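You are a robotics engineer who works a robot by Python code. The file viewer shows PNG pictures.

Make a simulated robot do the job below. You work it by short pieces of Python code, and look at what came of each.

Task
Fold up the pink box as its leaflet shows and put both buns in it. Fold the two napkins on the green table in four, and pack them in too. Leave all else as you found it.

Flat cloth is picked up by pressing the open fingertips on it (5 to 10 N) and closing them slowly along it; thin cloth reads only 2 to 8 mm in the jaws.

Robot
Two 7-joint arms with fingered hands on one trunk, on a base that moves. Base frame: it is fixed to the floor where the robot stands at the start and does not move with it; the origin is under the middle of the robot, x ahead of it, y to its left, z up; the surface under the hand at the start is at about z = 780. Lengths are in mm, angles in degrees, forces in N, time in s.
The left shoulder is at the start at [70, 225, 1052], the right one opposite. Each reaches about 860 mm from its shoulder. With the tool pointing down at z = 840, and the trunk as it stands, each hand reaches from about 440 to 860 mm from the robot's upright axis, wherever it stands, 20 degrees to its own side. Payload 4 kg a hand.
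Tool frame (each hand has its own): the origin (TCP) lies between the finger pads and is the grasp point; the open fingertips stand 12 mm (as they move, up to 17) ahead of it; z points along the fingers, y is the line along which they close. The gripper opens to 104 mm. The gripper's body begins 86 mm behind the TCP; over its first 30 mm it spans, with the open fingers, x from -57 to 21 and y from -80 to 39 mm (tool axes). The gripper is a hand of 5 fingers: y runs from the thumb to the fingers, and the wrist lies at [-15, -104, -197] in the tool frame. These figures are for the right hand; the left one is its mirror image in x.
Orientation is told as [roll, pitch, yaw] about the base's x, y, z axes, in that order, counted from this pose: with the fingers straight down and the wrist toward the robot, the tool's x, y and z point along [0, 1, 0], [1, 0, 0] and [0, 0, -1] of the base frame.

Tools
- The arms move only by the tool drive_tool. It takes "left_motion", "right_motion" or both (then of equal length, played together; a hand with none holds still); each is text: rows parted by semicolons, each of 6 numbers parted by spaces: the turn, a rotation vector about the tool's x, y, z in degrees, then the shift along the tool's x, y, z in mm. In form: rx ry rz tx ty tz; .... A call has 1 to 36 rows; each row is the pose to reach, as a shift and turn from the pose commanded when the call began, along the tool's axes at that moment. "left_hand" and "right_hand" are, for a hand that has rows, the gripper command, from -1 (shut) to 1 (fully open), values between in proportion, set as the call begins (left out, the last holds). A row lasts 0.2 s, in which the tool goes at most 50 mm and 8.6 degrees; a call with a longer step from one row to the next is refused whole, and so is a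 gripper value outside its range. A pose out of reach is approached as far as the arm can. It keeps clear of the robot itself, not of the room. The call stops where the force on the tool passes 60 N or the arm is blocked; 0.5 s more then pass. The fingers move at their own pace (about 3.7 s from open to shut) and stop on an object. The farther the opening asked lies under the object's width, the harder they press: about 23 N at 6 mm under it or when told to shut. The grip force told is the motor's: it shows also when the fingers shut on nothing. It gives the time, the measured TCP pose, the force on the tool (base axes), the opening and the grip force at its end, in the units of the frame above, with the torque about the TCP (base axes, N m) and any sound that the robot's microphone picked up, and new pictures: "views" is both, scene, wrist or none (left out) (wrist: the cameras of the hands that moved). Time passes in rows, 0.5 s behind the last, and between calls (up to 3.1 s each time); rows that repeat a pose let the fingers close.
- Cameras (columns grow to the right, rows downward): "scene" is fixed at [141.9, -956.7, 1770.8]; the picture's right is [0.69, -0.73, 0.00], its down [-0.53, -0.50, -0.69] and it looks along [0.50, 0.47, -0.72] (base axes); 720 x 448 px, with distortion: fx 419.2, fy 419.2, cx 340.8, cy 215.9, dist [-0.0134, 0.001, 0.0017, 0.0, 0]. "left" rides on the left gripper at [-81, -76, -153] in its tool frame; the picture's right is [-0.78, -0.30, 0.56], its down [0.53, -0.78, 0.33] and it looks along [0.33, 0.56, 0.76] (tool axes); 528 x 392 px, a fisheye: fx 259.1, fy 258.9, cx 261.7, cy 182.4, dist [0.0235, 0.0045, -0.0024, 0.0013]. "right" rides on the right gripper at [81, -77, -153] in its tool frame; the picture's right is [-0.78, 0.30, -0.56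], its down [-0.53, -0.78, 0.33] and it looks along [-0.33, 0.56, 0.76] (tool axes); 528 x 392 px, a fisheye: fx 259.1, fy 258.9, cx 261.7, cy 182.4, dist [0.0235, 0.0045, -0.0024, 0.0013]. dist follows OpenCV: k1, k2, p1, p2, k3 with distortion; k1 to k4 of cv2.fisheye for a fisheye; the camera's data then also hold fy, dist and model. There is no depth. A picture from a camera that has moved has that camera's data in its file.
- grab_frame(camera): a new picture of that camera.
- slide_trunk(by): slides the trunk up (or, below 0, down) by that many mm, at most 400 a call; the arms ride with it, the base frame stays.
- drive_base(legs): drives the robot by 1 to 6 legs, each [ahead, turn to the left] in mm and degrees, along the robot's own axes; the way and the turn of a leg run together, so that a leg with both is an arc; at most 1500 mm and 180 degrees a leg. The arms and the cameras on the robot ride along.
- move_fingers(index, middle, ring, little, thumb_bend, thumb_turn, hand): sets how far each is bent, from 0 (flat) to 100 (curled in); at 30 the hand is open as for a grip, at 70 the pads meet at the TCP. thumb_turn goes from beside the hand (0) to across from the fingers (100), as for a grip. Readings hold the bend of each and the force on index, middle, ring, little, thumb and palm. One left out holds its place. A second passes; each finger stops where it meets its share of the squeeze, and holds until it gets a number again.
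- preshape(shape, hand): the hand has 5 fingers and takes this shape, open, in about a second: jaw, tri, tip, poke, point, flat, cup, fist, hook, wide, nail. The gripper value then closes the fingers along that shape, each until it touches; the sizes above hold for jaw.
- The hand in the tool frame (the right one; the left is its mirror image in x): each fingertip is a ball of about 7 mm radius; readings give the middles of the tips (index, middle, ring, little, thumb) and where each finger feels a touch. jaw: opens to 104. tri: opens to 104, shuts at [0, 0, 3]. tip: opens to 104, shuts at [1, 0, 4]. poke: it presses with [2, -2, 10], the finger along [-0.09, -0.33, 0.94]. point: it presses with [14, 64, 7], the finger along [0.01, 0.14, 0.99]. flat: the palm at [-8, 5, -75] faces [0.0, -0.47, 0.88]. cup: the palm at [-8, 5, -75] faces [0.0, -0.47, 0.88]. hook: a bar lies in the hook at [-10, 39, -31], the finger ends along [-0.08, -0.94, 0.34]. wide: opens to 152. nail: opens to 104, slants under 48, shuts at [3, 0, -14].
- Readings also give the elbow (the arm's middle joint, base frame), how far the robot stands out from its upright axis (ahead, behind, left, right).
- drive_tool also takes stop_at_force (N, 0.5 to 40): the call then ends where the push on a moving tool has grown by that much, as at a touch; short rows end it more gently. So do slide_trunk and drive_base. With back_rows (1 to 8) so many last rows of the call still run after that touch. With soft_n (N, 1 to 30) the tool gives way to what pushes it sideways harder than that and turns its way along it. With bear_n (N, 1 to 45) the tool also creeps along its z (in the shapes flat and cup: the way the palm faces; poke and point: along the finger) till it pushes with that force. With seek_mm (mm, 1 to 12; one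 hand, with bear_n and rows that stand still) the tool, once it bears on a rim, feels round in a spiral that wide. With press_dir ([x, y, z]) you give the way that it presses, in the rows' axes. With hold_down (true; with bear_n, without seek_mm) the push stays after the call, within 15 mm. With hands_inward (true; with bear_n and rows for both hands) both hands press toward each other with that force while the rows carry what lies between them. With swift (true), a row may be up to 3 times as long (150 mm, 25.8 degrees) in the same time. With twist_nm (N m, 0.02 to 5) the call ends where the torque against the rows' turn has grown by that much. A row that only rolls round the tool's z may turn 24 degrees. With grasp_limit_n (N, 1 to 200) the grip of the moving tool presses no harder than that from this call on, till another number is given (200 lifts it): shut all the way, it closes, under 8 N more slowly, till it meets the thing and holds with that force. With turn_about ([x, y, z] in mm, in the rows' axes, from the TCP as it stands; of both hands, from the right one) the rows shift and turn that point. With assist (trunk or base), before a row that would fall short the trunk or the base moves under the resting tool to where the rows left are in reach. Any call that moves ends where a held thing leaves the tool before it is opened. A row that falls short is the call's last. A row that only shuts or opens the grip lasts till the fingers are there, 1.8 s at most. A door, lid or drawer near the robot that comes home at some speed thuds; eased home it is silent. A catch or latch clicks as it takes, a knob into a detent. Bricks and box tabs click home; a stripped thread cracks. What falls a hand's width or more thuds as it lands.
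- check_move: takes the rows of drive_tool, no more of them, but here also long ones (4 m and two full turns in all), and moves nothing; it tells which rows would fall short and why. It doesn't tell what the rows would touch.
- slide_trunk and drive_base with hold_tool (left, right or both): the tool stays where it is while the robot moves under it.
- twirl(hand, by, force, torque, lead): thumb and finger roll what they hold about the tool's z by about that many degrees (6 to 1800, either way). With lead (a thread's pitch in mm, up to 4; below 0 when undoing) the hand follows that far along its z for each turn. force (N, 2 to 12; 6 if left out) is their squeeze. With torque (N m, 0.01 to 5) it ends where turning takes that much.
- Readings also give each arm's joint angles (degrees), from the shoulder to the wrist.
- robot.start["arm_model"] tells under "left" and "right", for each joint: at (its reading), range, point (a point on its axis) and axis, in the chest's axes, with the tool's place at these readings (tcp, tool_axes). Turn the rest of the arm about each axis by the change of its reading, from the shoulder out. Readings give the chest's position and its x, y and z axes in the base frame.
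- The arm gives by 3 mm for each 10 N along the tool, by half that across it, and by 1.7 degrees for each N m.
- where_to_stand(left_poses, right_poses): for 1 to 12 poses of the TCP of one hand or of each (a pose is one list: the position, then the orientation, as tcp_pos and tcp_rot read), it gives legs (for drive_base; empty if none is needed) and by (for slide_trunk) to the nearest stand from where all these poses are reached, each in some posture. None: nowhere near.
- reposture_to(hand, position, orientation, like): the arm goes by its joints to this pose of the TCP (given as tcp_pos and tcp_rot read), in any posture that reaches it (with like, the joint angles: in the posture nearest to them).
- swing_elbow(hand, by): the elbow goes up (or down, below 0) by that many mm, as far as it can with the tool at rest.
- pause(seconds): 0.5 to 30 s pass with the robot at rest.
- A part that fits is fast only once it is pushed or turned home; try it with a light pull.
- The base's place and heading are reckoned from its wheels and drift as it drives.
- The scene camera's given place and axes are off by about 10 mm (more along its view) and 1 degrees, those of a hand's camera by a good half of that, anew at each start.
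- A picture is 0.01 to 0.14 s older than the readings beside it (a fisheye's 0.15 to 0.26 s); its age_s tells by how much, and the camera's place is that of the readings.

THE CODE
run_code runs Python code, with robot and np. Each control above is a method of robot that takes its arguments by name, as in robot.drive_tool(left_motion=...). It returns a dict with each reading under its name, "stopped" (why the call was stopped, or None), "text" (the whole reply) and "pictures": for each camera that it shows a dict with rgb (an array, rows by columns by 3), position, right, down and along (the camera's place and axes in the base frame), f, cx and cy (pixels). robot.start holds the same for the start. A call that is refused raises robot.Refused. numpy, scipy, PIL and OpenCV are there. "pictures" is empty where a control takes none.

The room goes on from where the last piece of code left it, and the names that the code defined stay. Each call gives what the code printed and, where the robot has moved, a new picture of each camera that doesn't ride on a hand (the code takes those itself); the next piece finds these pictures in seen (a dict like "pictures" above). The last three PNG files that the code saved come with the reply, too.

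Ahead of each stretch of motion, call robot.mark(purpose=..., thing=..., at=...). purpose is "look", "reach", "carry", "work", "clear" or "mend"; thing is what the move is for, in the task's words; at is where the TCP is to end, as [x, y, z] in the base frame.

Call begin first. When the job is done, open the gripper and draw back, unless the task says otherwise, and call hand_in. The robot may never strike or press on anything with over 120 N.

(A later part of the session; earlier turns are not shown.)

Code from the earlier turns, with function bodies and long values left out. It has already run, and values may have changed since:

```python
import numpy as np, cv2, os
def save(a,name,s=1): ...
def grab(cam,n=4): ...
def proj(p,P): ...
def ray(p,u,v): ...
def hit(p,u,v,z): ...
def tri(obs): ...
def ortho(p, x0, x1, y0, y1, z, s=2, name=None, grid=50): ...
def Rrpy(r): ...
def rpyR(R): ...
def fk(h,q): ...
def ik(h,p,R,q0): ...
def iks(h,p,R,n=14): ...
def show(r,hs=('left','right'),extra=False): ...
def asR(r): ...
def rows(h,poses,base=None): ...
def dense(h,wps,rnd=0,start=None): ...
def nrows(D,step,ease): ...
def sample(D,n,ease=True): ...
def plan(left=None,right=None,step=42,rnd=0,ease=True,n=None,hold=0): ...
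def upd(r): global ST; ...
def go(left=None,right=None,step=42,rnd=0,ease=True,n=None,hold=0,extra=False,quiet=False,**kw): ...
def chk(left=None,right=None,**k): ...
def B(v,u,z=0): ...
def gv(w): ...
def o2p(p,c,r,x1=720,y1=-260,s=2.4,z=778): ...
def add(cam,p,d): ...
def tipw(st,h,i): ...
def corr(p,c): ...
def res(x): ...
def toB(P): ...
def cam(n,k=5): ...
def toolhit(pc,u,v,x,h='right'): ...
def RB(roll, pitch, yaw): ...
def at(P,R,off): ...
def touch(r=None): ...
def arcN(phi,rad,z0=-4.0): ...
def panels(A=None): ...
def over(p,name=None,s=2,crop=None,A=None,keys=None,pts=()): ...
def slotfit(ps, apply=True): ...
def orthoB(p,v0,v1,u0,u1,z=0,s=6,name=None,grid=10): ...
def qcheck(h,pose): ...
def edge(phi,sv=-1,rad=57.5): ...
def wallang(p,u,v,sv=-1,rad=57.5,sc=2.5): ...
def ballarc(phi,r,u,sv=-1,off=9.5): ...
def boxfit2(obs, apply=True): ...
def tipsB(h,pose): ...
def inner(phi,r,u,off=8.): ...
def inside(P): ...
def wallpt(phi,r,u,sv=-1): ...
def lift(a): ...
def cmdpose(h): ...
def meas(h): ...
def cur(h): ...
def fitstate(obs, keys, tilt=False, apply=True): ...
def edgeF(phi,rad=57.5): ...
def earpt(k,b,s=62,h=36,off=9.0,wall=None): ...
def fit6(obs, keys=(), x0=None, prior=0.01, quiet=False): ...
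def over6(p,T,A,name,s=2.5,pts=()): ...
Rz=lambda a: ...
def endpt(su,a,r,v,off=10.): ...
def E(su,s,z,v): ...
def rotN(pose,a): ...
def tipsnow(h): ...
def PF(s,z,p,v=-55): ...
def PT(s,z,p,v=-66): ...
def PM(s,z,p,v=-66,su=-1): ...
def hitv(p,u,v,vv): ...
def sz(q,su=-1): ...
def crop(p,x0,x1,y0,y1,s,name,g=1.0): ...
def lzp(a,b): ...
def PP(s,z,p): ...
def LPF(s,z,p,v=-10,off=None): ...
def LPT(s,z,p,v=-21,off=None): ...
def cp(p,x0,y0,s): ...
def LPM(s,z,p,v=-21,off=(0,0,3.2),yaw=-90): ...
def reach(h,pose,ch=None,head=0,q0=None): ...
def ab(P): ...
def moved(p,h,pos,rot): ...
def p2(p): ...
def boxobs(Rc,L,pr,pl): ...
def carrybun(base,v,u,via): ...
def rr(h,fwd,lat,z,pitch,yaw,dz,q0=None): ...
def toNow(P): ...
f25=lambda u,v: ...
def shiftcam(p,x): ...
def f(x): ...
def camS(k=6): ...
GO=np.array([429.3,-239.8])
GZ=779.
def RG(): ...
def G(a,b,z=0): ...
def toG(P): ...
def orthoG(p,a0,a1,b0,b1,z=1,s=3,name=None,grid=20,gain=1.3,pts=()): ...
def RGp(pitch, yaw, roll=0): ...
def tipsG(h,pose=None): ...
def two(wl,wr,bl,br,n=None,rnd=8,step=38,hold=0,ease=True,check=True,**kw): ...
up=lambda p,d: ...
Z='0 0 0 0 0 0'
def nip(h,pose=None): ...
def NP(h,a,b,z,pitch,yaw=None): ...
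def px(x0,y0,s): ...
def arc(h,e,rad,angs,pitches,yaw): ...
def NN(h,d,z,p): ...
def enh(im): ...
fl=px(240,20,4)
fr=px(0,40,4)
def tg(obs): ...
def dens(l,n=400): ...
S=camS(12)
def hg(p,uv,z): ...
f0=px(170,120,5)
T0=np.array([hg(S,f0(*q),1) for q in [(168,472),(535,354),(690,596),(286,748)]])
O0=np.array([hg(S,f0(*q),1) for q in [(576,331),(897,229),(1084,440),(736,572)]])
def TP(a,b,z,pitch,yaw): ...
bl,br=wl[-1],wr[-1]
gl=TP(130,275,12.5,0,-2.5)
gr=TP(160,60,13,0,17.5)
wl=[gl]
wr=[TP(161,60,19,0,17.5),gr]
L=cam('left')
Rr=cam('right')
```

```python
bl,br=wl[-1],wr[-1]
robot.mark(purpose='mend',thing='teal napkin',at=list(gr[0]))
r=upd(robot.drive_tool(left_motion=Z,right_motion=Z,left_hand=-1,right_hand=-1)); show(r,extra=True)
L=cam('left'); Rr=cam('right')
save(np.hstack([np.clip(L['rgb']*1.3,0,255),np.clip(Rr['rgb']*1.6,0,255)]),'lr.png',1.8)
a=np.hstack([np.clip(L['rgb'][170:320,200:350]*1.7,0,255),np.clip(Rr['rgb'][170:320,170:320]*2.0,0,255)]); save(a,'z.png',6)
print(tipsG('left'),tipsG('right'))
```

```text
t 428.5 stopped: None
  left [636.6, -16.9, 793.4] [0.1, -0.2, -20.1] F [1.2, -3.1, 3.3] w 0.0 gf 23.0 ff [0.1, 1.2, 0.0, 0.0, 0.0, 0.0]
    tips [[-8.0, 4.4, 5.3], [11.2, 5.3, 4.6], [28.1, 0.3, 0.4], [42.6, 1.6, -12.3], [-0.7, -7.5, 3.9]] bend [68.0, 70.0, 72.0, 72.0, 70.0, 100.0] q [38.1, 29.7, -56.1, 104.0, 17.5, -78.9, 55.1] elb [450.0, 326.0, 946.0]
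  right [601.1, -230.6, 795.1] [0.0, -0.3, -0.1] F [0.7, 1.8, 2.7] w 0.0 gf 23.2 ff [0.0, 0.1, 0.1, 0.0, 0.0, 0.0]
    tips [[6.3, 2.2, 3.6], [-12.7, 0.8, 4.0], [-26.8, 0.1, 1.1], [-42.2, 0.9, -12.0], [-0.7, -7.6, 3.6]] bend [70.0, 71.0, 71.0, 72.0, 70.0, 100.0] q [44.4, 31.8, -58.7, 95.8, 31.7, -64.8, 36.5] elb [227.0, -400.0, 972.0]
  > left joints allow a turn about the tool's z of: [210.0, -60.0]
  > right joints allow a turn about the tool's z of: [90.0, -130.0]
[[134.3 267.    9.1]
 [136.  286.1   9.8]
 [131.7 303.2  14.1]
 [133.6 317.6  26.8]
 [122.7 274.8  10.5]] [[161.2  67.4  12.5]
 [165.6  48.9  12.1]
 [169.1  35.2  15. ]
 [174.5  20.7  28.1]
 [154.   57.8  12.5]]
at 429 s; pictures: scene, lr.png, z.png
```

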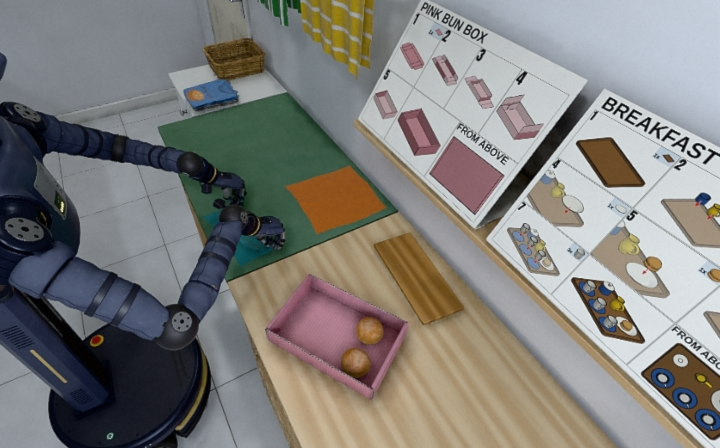

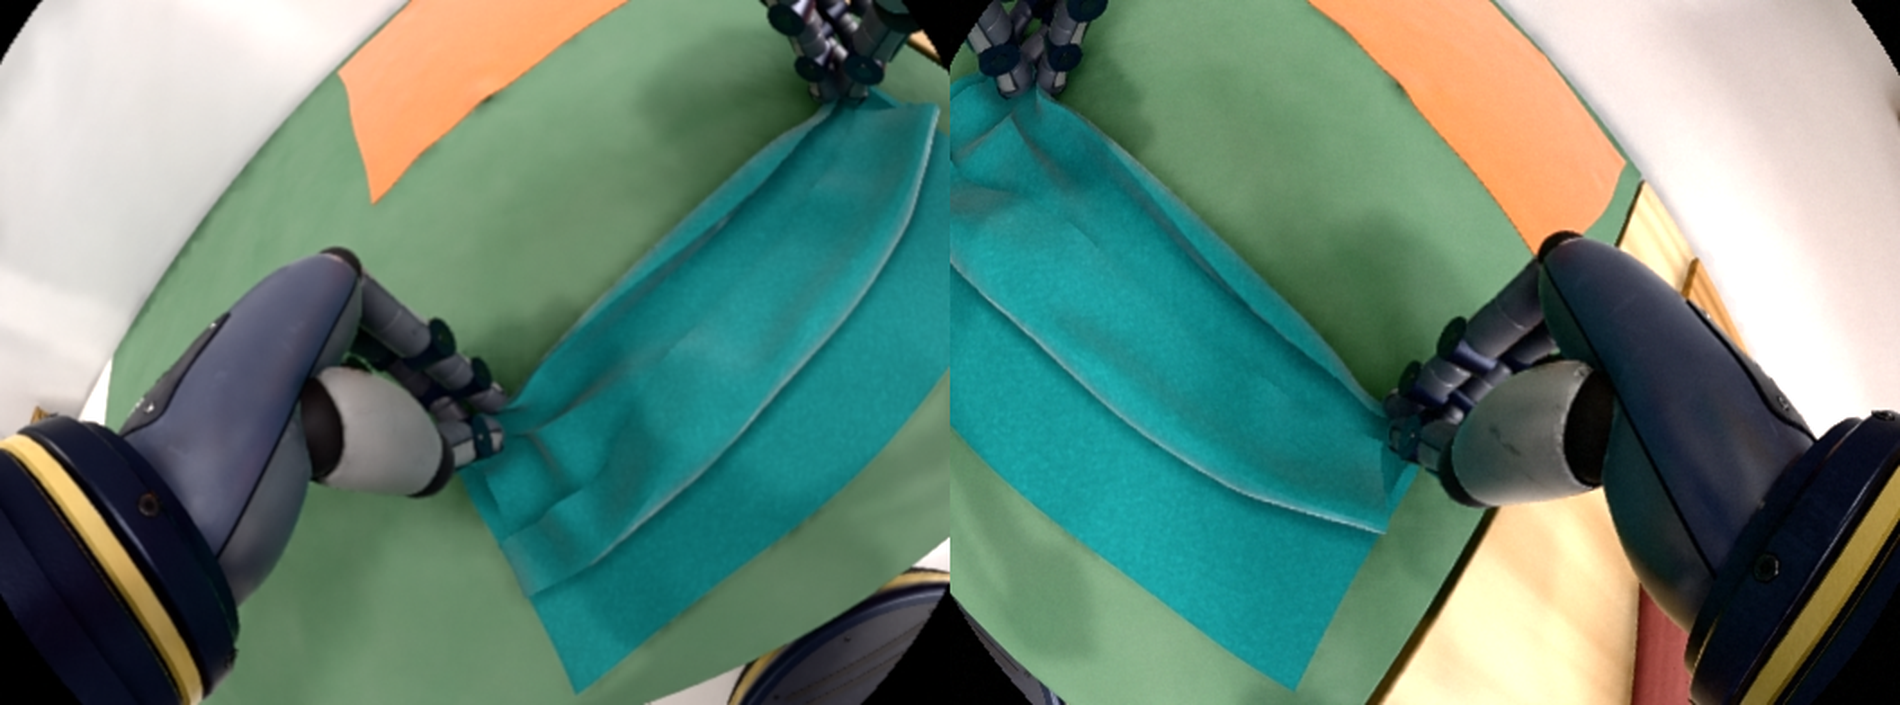

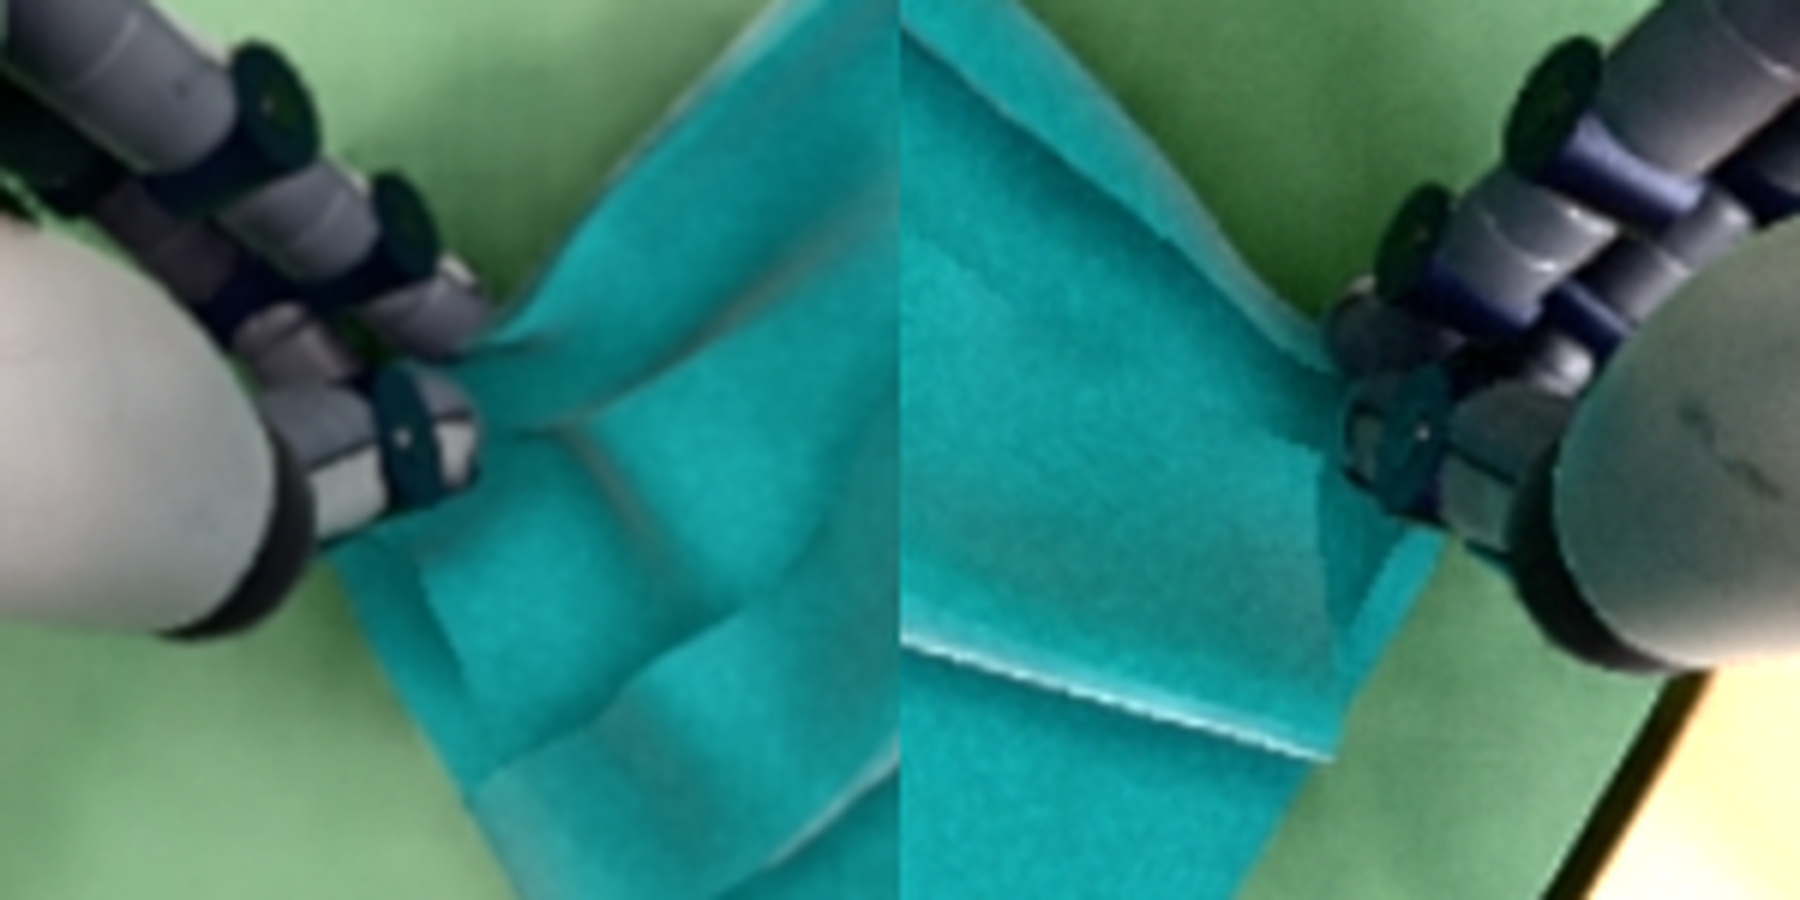

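```python
L=cam('left',10); Rr=cam('right',10)
a=np.hstack([np.clip(Rr['rgb'][0:100,0:110]*2.2,0,255),np.clip(L['rgb'][0:100,415:525]*1.9,0,255)]); save(a,'z.png',8)
```

```text
at 429 s; pictures: z.png
```

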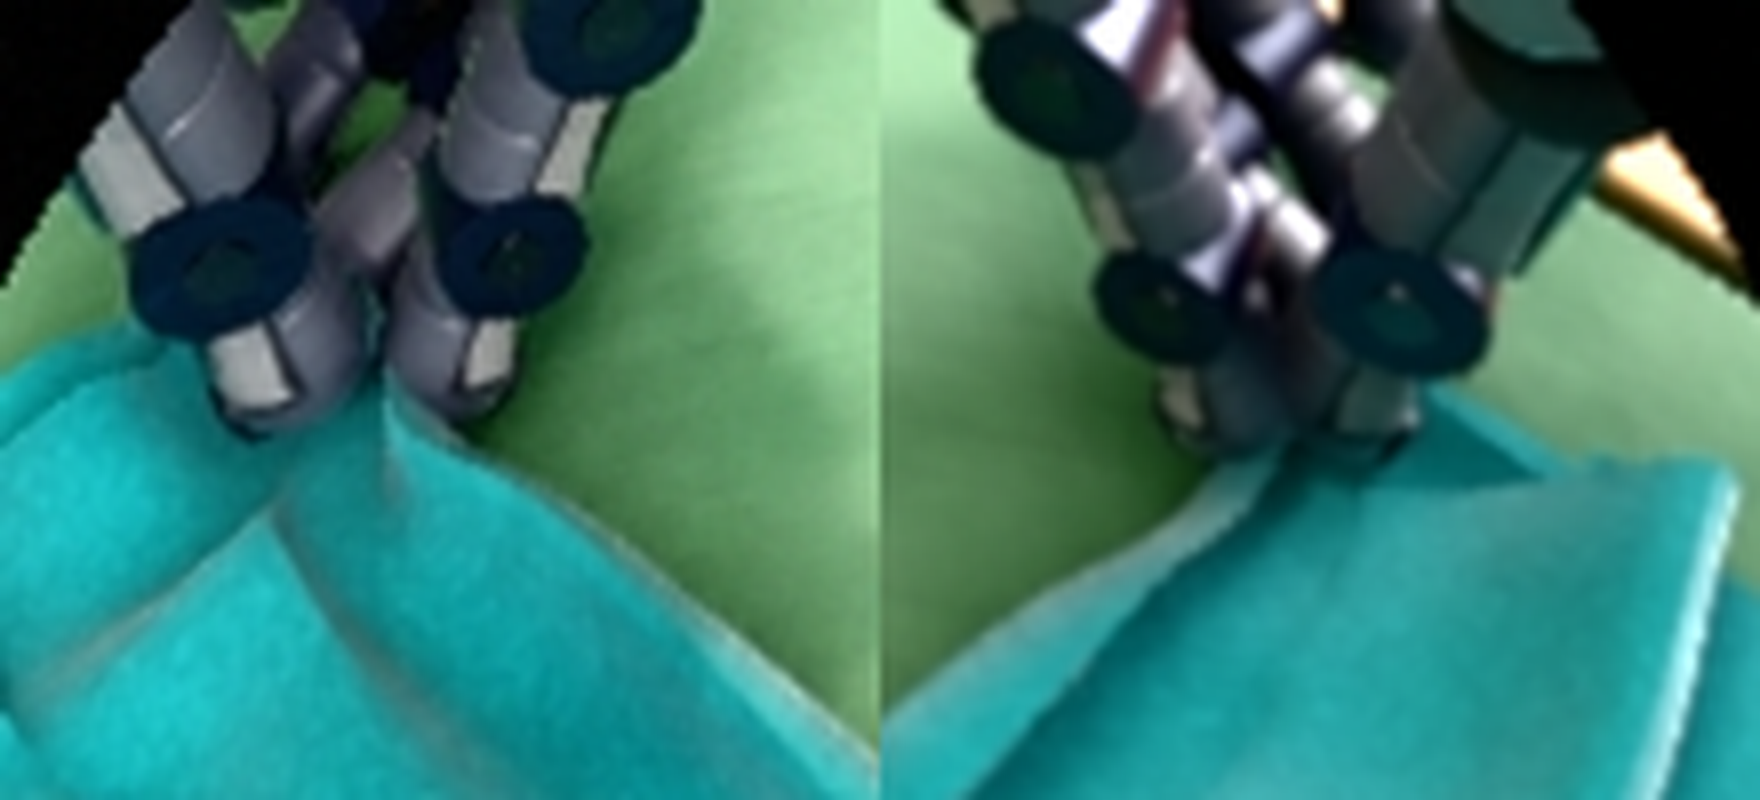

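```python
bl,br=wl[-1],wr[-1]
wl=[TP(126,274.5,38,0,-2.5)]; wr=[TP(153,59.5,38,0,17.5)]
robot.mark(purpose='mend',thing='teal napkin',at=list(wr[-1][0]))
r=two(wl,wr,bl,br,n=4,rnd=0)
def look2(g=(1.3,1.6),s=1.8):
    global L,Rr
    L=cam('left',6); Rr=cam('right',6)
    save(np.hstack([np.clip(L['rgb']*g[0],0,255),np.clip(Rr['rgb']*g[1],0,255)]),'lr.png',s)
look2()
a=np.hstack([np.clip(Rr['rgb'][0:100,0:110]*2.2,0,255),np.clip(L['rgb'][0:100,415:525]*1.9,0,255)]); save(a,'z.png',8)
```

```text
t 430.1 stopped: None
  left [632.8, -16.3, 817.2] [0.2, -0.1, -20.1] F [0.5, -2.7, -1.1] w 0.0 gf 22.8 ff [0.0, 0.1, 0.0, 0.0, 0.0, 0.1]
    tips [[-8.0, 4.4, 5.3], [11.7, 3.9, 4.7], [28.1, 0.3, 0.4], [42.6, 1.6, -12.3], [-0.4, -6.9, 2.5]] bend [68.0, 70.0, 72.0, 72.0, 70.0, 100.0] q [39.4, 30.0, -54.9, 107.1, 19.2, -82.9, 54.8] elb [455.0, 326.0, 951.0]
  right [594.0, -230.2, 817.5] [-0.1, -0.1, -0.2] F [-0.5, 1.5, -2.5] w 0.0 gf 23.1 ff [0.1, 0.0, 0.1, 0.0, 0.1, 0.0]
    tips [[6.3, 2.2, 3.6], [-12.5, 3.3, 5.0], [-26.8, 0.1, 1.1], [-42.2, 0.9, -12.0], [-0.6, -4.7, 1.8]] bend [70.0, 71.0, 71.0, 72.0, 71.0, 100.0] q [45.4, 33.0, -57.7, 99.6, 33.0, -68.5, 37.2] elb [226.0, -406.0, 978.0]
  > left joints allow a turn about the tool's z of: [210.0, -50.0]
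  > right joints allow a turn about the tool's z of: [80.0, -180.0]
at 430 s; pictures: scene, lr.png, z.png
```

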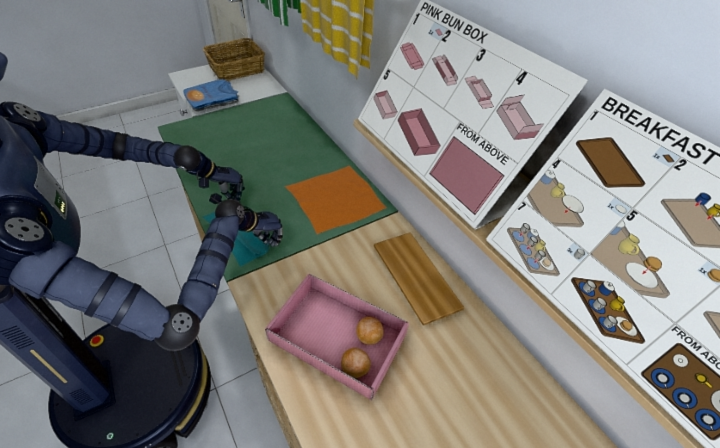

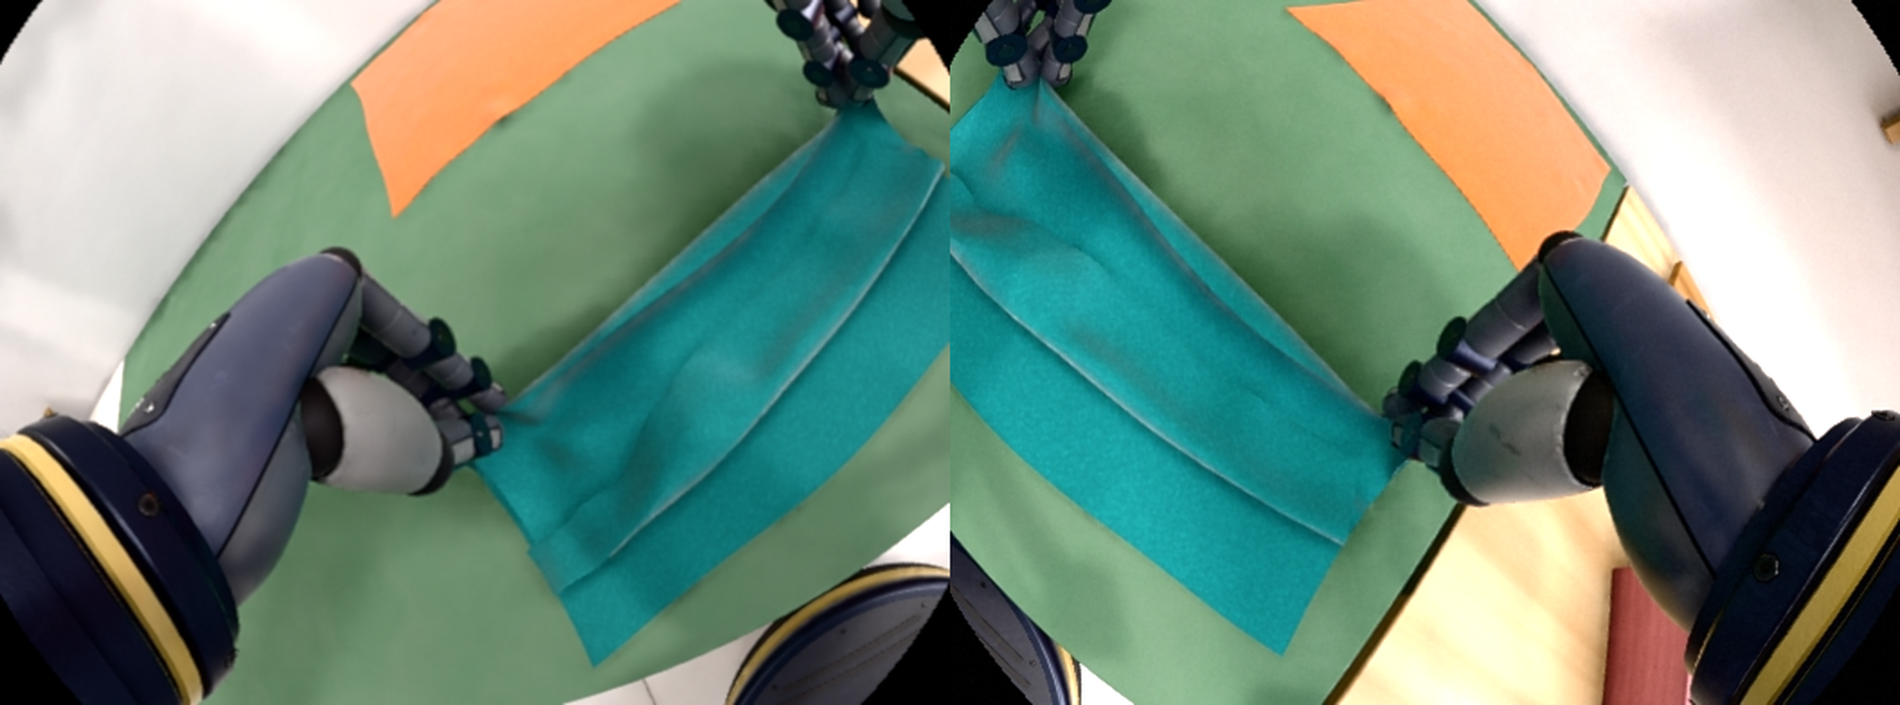

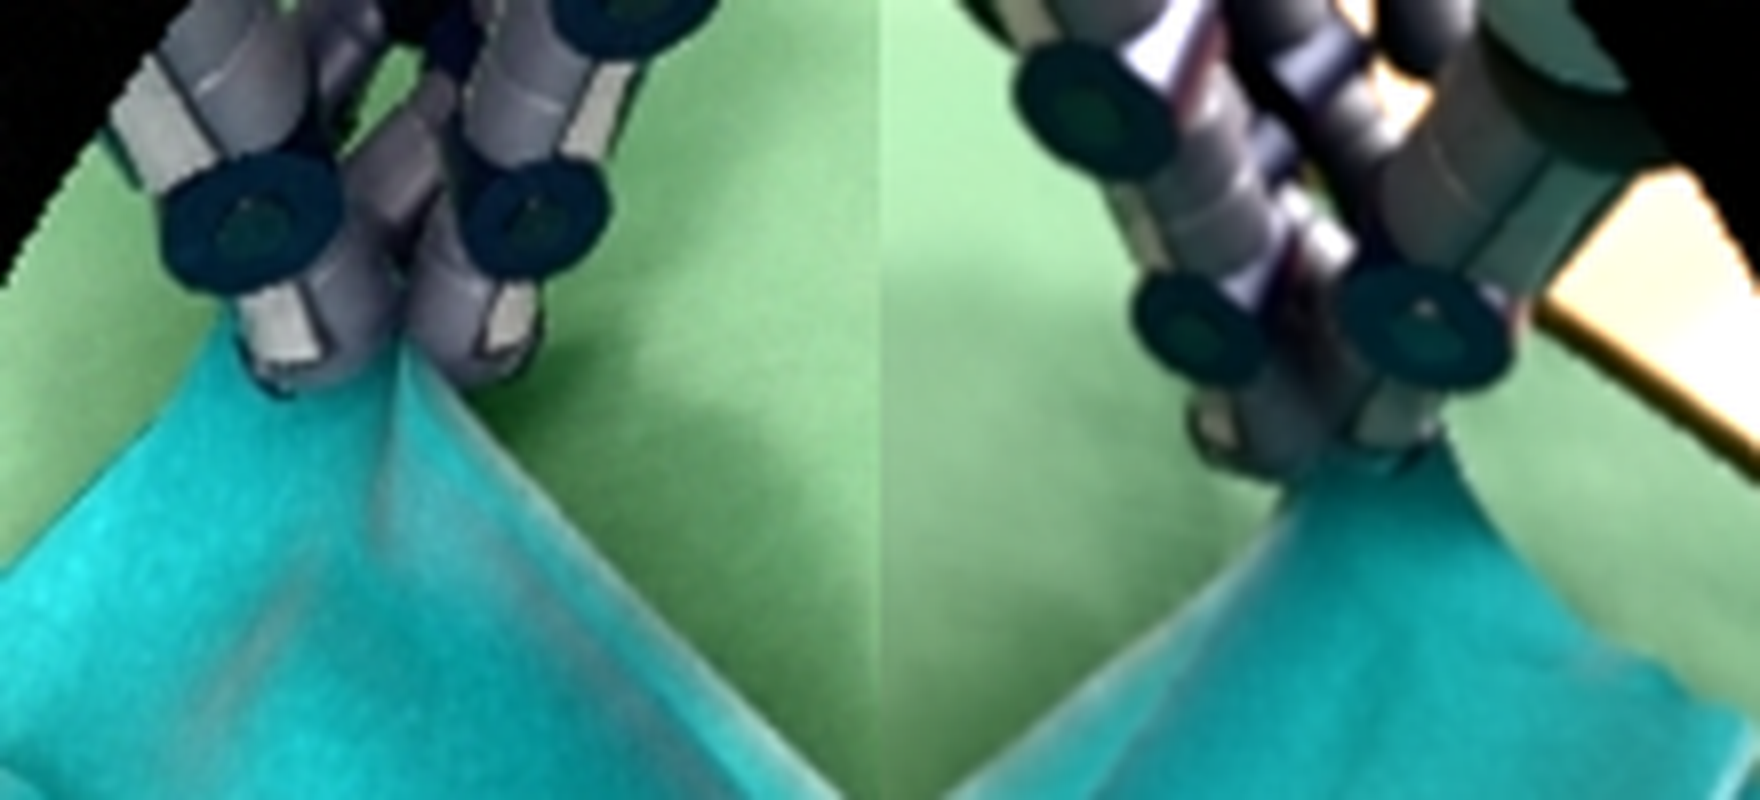

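```python
def pair(a,b,z,th,d,pitch=0,yi=10):
    t=np.radians(th); e=np.array([-np.sin(t),np.cos(t)])*d/2
    return TP(a+e[0],b+e[1],z,pitch,th-yi),TP(a-e[0],b-e[1],z,pitch,th+yi)
bl,br=wl[-1],wr[-1]
W=[pair(122,167,95,5.5,215),pair(92,167,150,2,214),pair(80,167,172,0,214)]
wl=[w[0] for w in W]; wr=[w[1] for w in W]
robot.mark(purpose='mend',thing='teal napkin',at=list(wr[-1][0]))
r=two(wl,wr,bl,br,step=20,rnd=10)
look2(); S=camS(); crop(S,170,330,150,300,6,'s.png',1.4)
```

```text
t 432.7 stopped: None
  left [588.8, -2.5, 951.0] [0.1, -0.1, -27.5] F [1.1, -2.5, -2.0] w 0.0 gf 23.0 ff [0.0, 0.1, 0.0, 0.0, 0.0, 0.1]
    tips [[-8.0, 4.4, 5.3], [11.7, 3.9, 4.7], [28.1, 0.3, 0.4], [42.6, 1.6, -12.3], [-0.4, -6.9, 2.5]] bend [68.0, 70.0, 72.0, 72.0, 70.0, 100.0] q [49.3, 32.4, -47.7, 123.8, 34.9, -100.4, 51.1] elb [488.0, 329.0, 995.0]
  right [524.0, -207.4, 950.8] [-0.1, -0.2, -7.6] F [1.3, 2.6, -2.6] w 0.0 gf 23.4 ff [0.0, 0.0, 0.0, 0.1, 0.0, 0.1]
    tips [[6.3, 2.2, 3.6], [-11.3, 1.2, 4.1], [-26.8, 0.1, 1.1], [-42.2, 0.9, -12.0], [-0.6, -4.7, 1.8]] bend [70.0, 71.0, 71.0, 72.0, 71.0, 100.0] q [53.1, 35.5, -52.0, 123.0, 38.5, -96.0, 52.4] elb [239.0, -424.0, 1015.0]
  > left joints allow a turn about the tool's z of: [230.0, -110.0]
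  > right joints allow a turn about the tool's z of: [110.0, -220.0]
at 433 s; pictures: scene, lr.png, s.png
```

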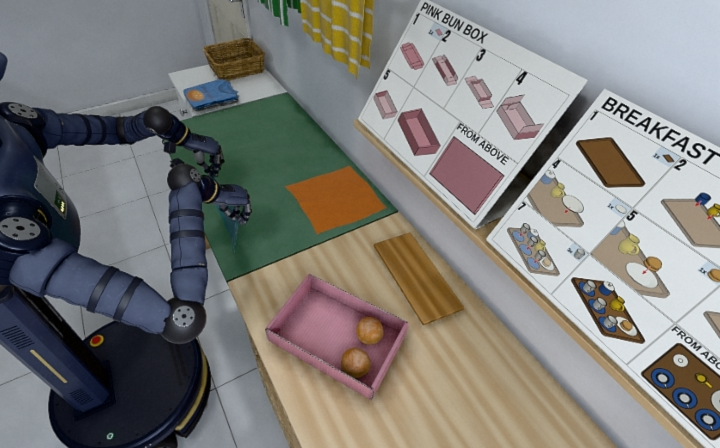

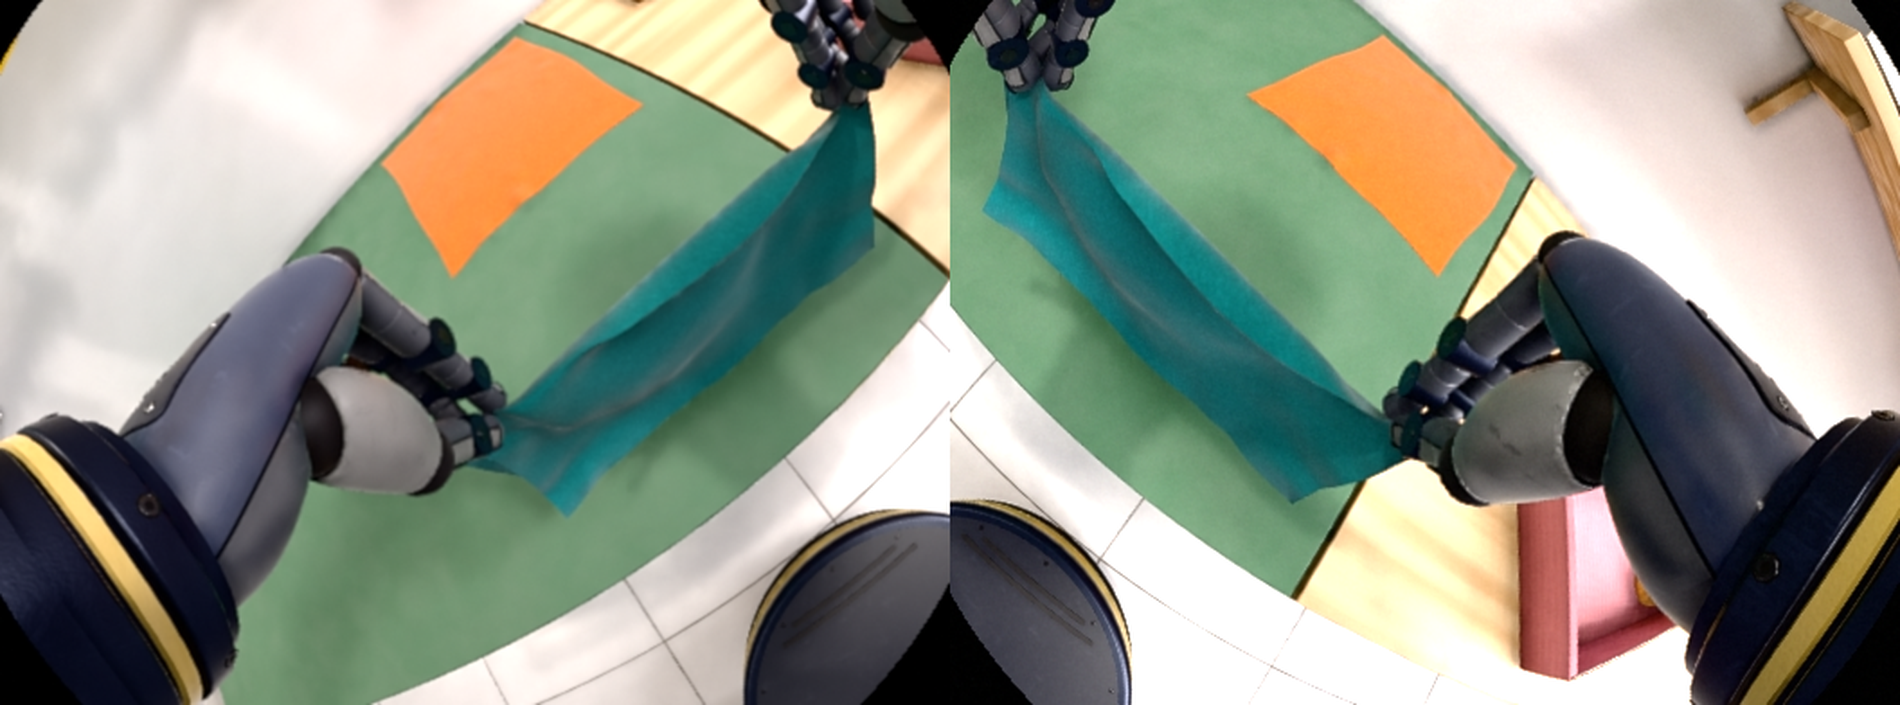

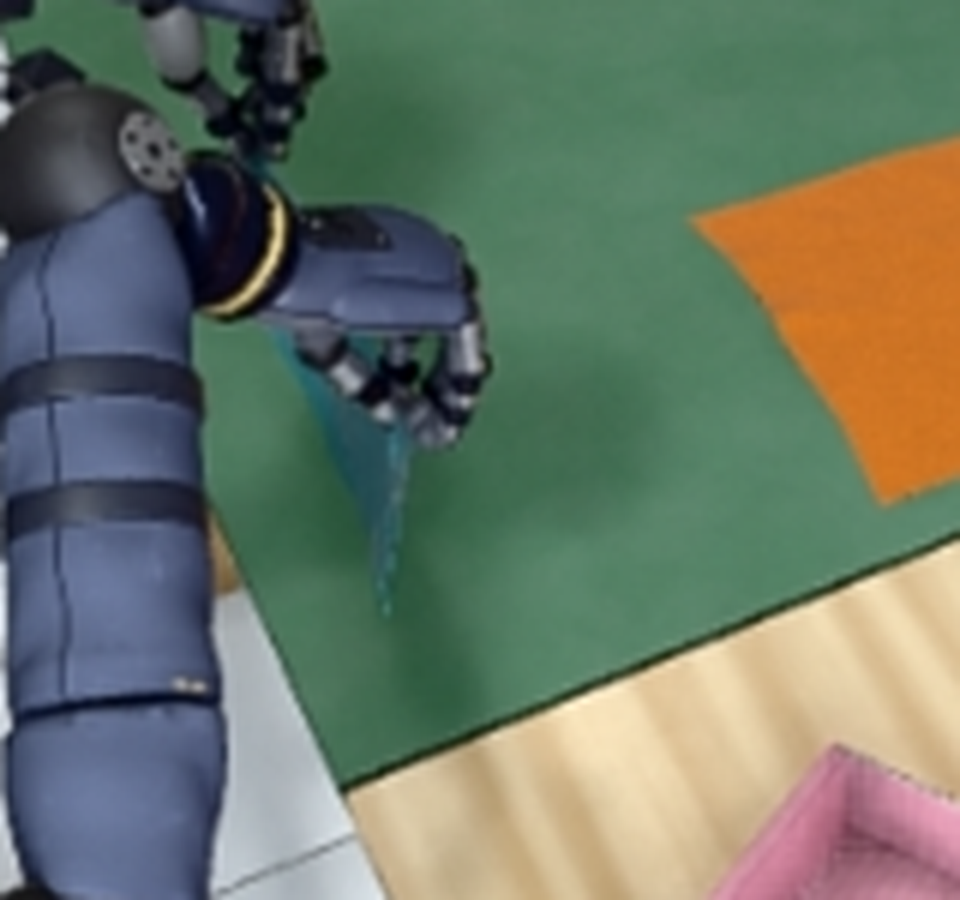

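```python
f18=px(0,0,1.8); g18=lambda u,v:f18(u-950,v)
print('L',tg([(L,*f18(570,517)),(Rr,*g18(984,210))]),'R',tg([(L,*f18(874,247)),(Rr,*g18(1292,502))]), 'R2',tg([(S,*px(170,150,6)(386,616)),(Rr,*g18(1292,502))]))
print(nip('left'),nip('right'))
L=cam('left',10); Rr=cam('right',10)
a=np.clip(np.asarray(L['rgb'],float)[40:300,250:500]*1.9,0,255).astype(np.uint8)
b=np.clip(np.asarray(Rr['rgb'],float)[40:300,0:250]*2.4,0,255).astype(np.uint8)
save(enh(cv2.resize(np.hstack([a,b]),None,fx=3.6,fy=3.6,interpolation=cv2.INTER_CUBIC)),'l.png')
```

```text
L (array([ 44.9, 298.4,  66.6]), array([0.6, 0.6])) R (array([49.2, 46.4, 42.5]), array([0.1, 0.1])) R2 (array([48.7, 48.5, 50.1]), array([0.9, 0.9]))
[ 77.1 276.5 168. ] [ 75.   59.  165.8]
at 433 s; pictures: l.png
```

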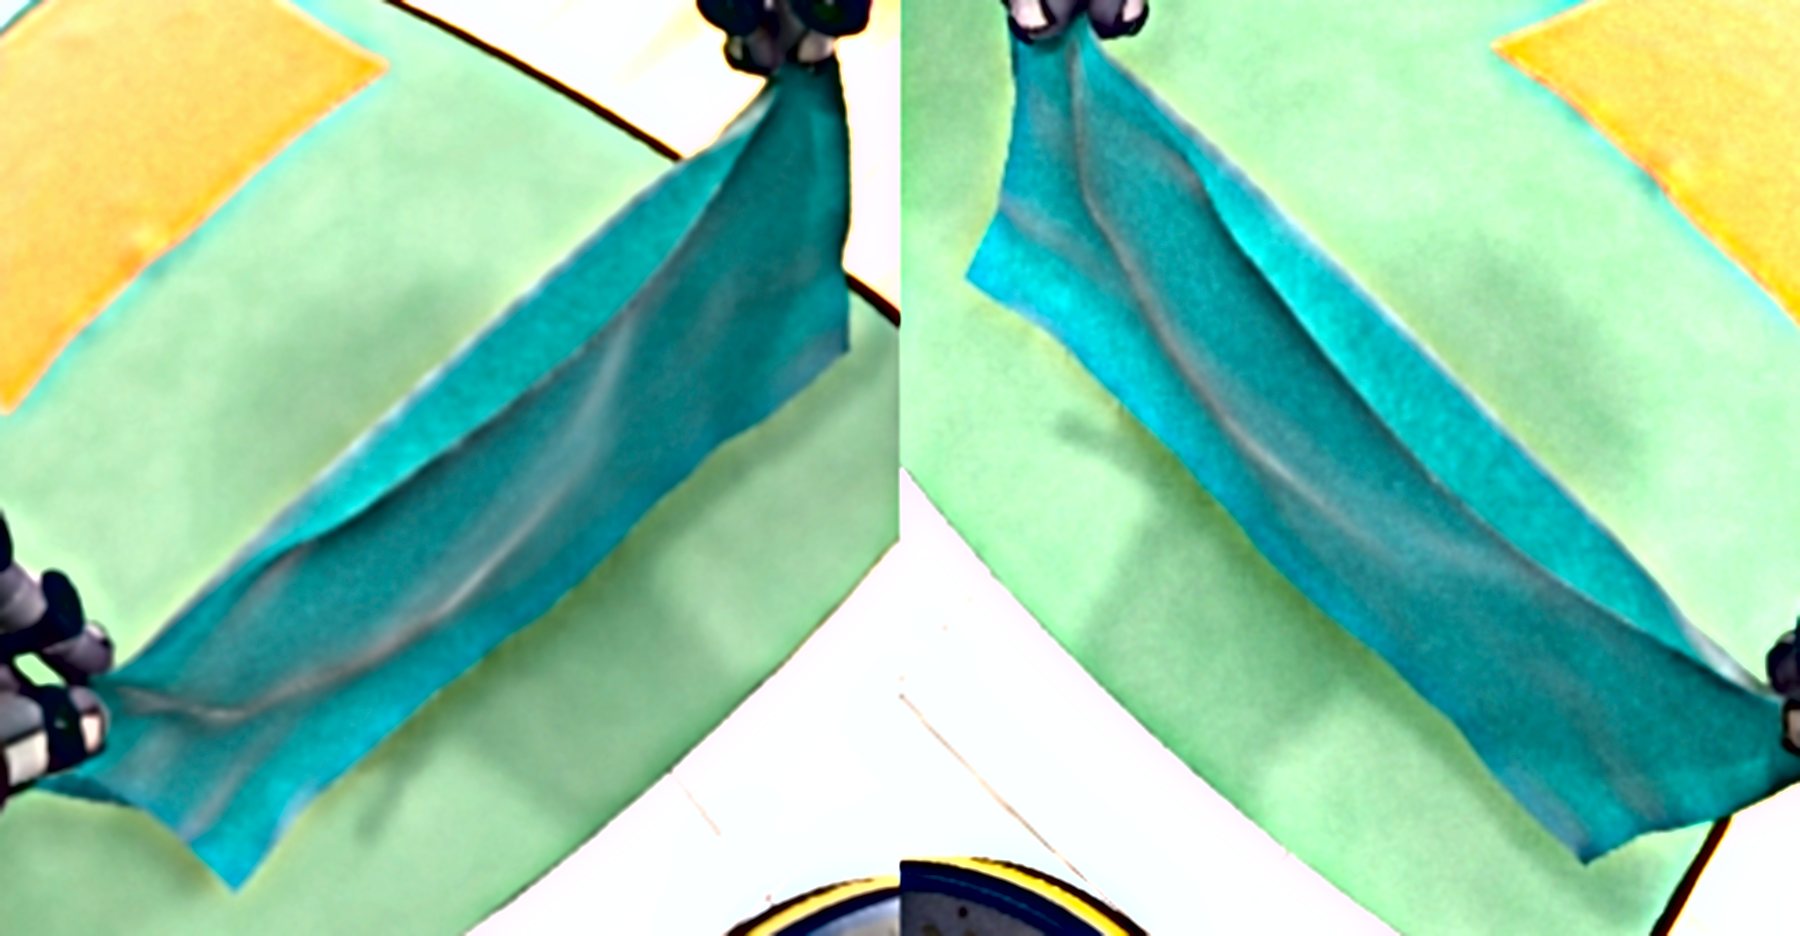

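```python
bl,br=wl[-1],wr[-1]
W=[pair(100,167,141,0,215),pair(135,167,116,0,216,2),pair(175,167,76,0,217,6),pair(203,167,38,0,217,10),pair(218,167,19,0,217,12)]
wl=[w[0] for w in W]; wr=[w[1] for w in W]
robot.mark(purpose='work',thing='teal napkin',at=list(wr[-1][0]))
r=two(wl,wr,bl,br,step=17,rnd=8)
look2(); S=camS(); orthoG(S,0,340,-20,340,z=3,s=2.5,name='s.png')
```

```text
t 437.0 stopped: None
  left [720.4, -42.9, 798.2] [-2.2, 11.4, -27.8] F [0.4, -1.6, 1.1] w 0.0 gf 22.5 ff [0.0, 0.1, 0.0, 0.1, 0.0, 0.0]
    tips [[-7.2, 5.4, 4.3], [12.2, 5.6, 5.5], [28.1, 0.3, 0.4], [42.6, 1.6, -12.3], [-0.2, -5.8, 2.6]] bend [67.0, 70.0, 72.0, 72.0, 70.0, 100.0] q [51.3, 20.1, -52.2, 73.8, 38.0, -74.4, 30.9] elb [494.0, 258.0, 983.0]
  right [655.0, -250.9, 798.5] [1.9, 11.9, -7.5] F [0.1, 3.3, -1.1] w 0.0 gf 22.4 ff [0.1, 0.0, 0.1, 0.1, 0.1, 0.0]
    tips [[6.3, 2.2, 3.6], [-12.0, 2.1, 5.2], [-26.8, 0.1, 1.1], [-42.2, 0.9, -12.0], [-0.6, -4.7, 1.8]] bend [70.0, 71.0, 71.0, 72.0, 71.0, 100.0] q [54.6, 20.6, -57.1, 71.6, 42.1, -72.2, 30.6] elb [296.0, -361.0, 998.0]
  > left joints allow a turn about the tool's z of: [70.0, -90.0]
  > right joints allow a turn about the tool's z of: [90.0, -70.0]
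at 437 s; pictures: scene, lr.png, s.png
```

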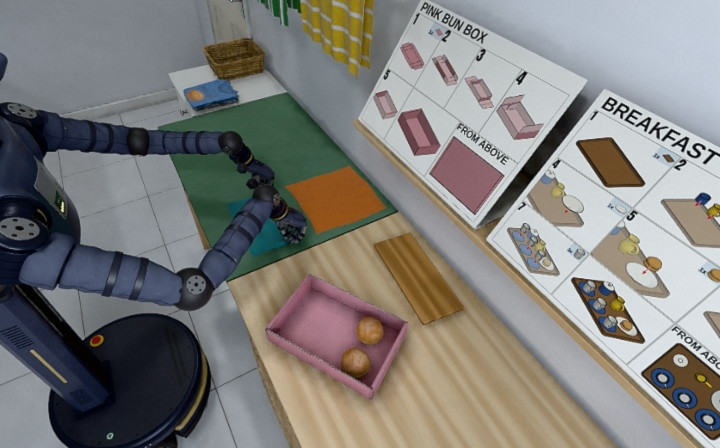

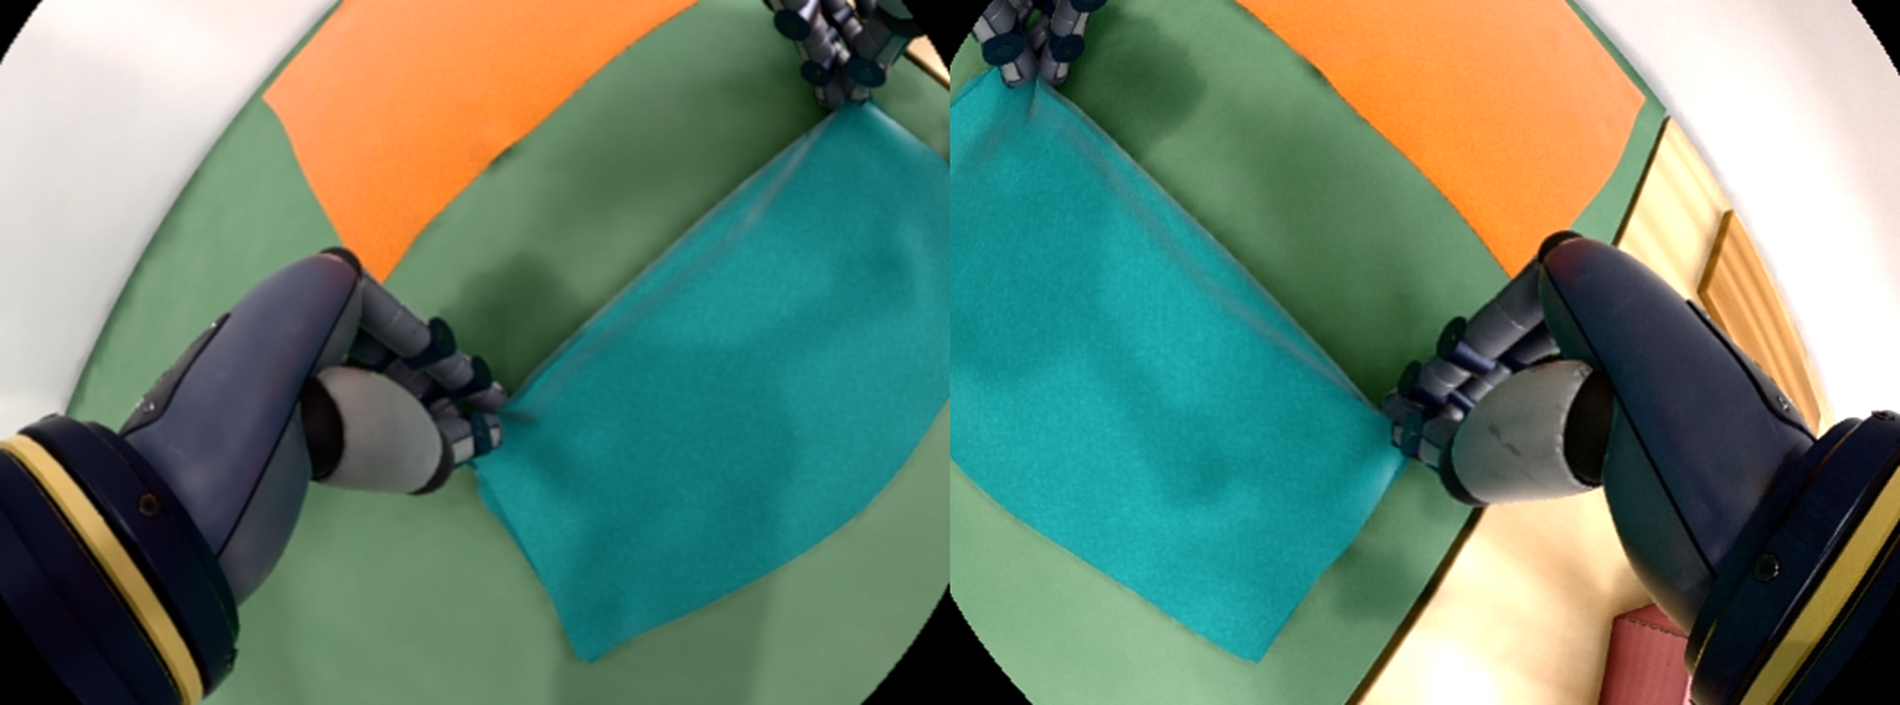

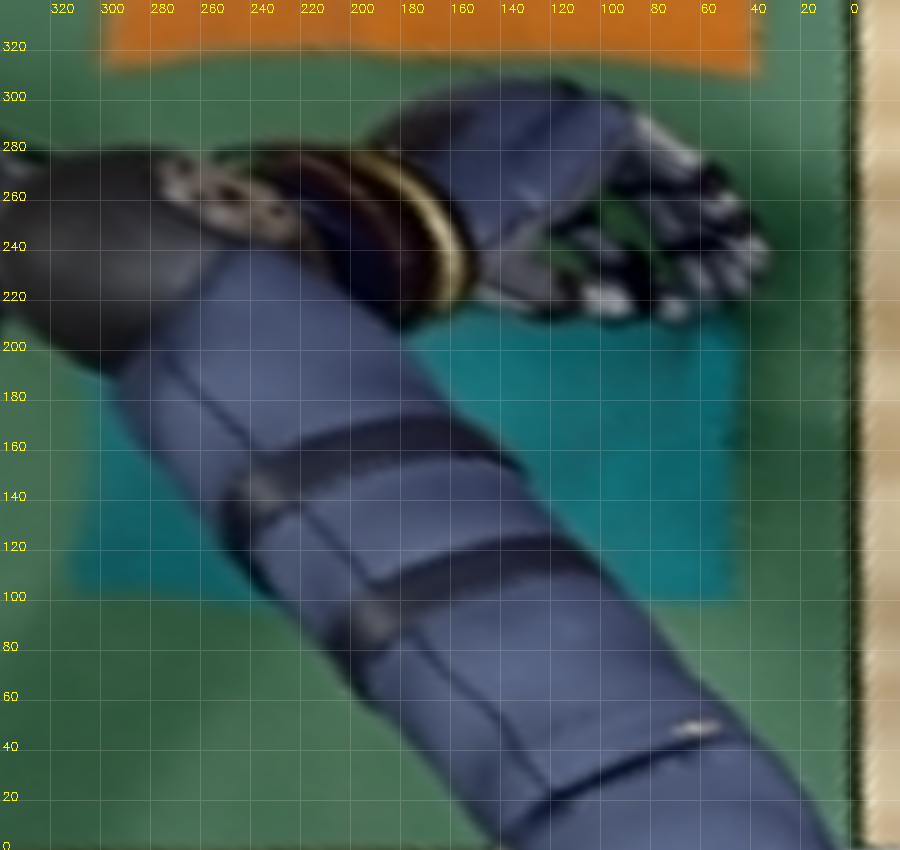

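```python
L=cam('left',10); Rr=cam('right',10)
a=orthoG(L,70,240,120,330,z=3,s=4,gain=1.6); b=orthoG(Rr,70,240,20,230,z=3,s=4,gain=1.9)
save(np.hstack([a,b]),'o.png')
a=np.clip(np.asarray(L['rgb'],float)[230:390,240:440]*1.7,0,255).astype(np.uint8)
b=np.clip(np.asarray(Rr['rgb'],float)[230:390,80:280]*2.0,0,255).astype(np.uint8)
save(enh(cv2.resize(np.hstack([a,b]),None,fx=4.5,fy=4.5,interpolation=cv2.INTER_CUBIC)),'l.png')
```

```text
at 437 s; pictures: o.png, l.png
```

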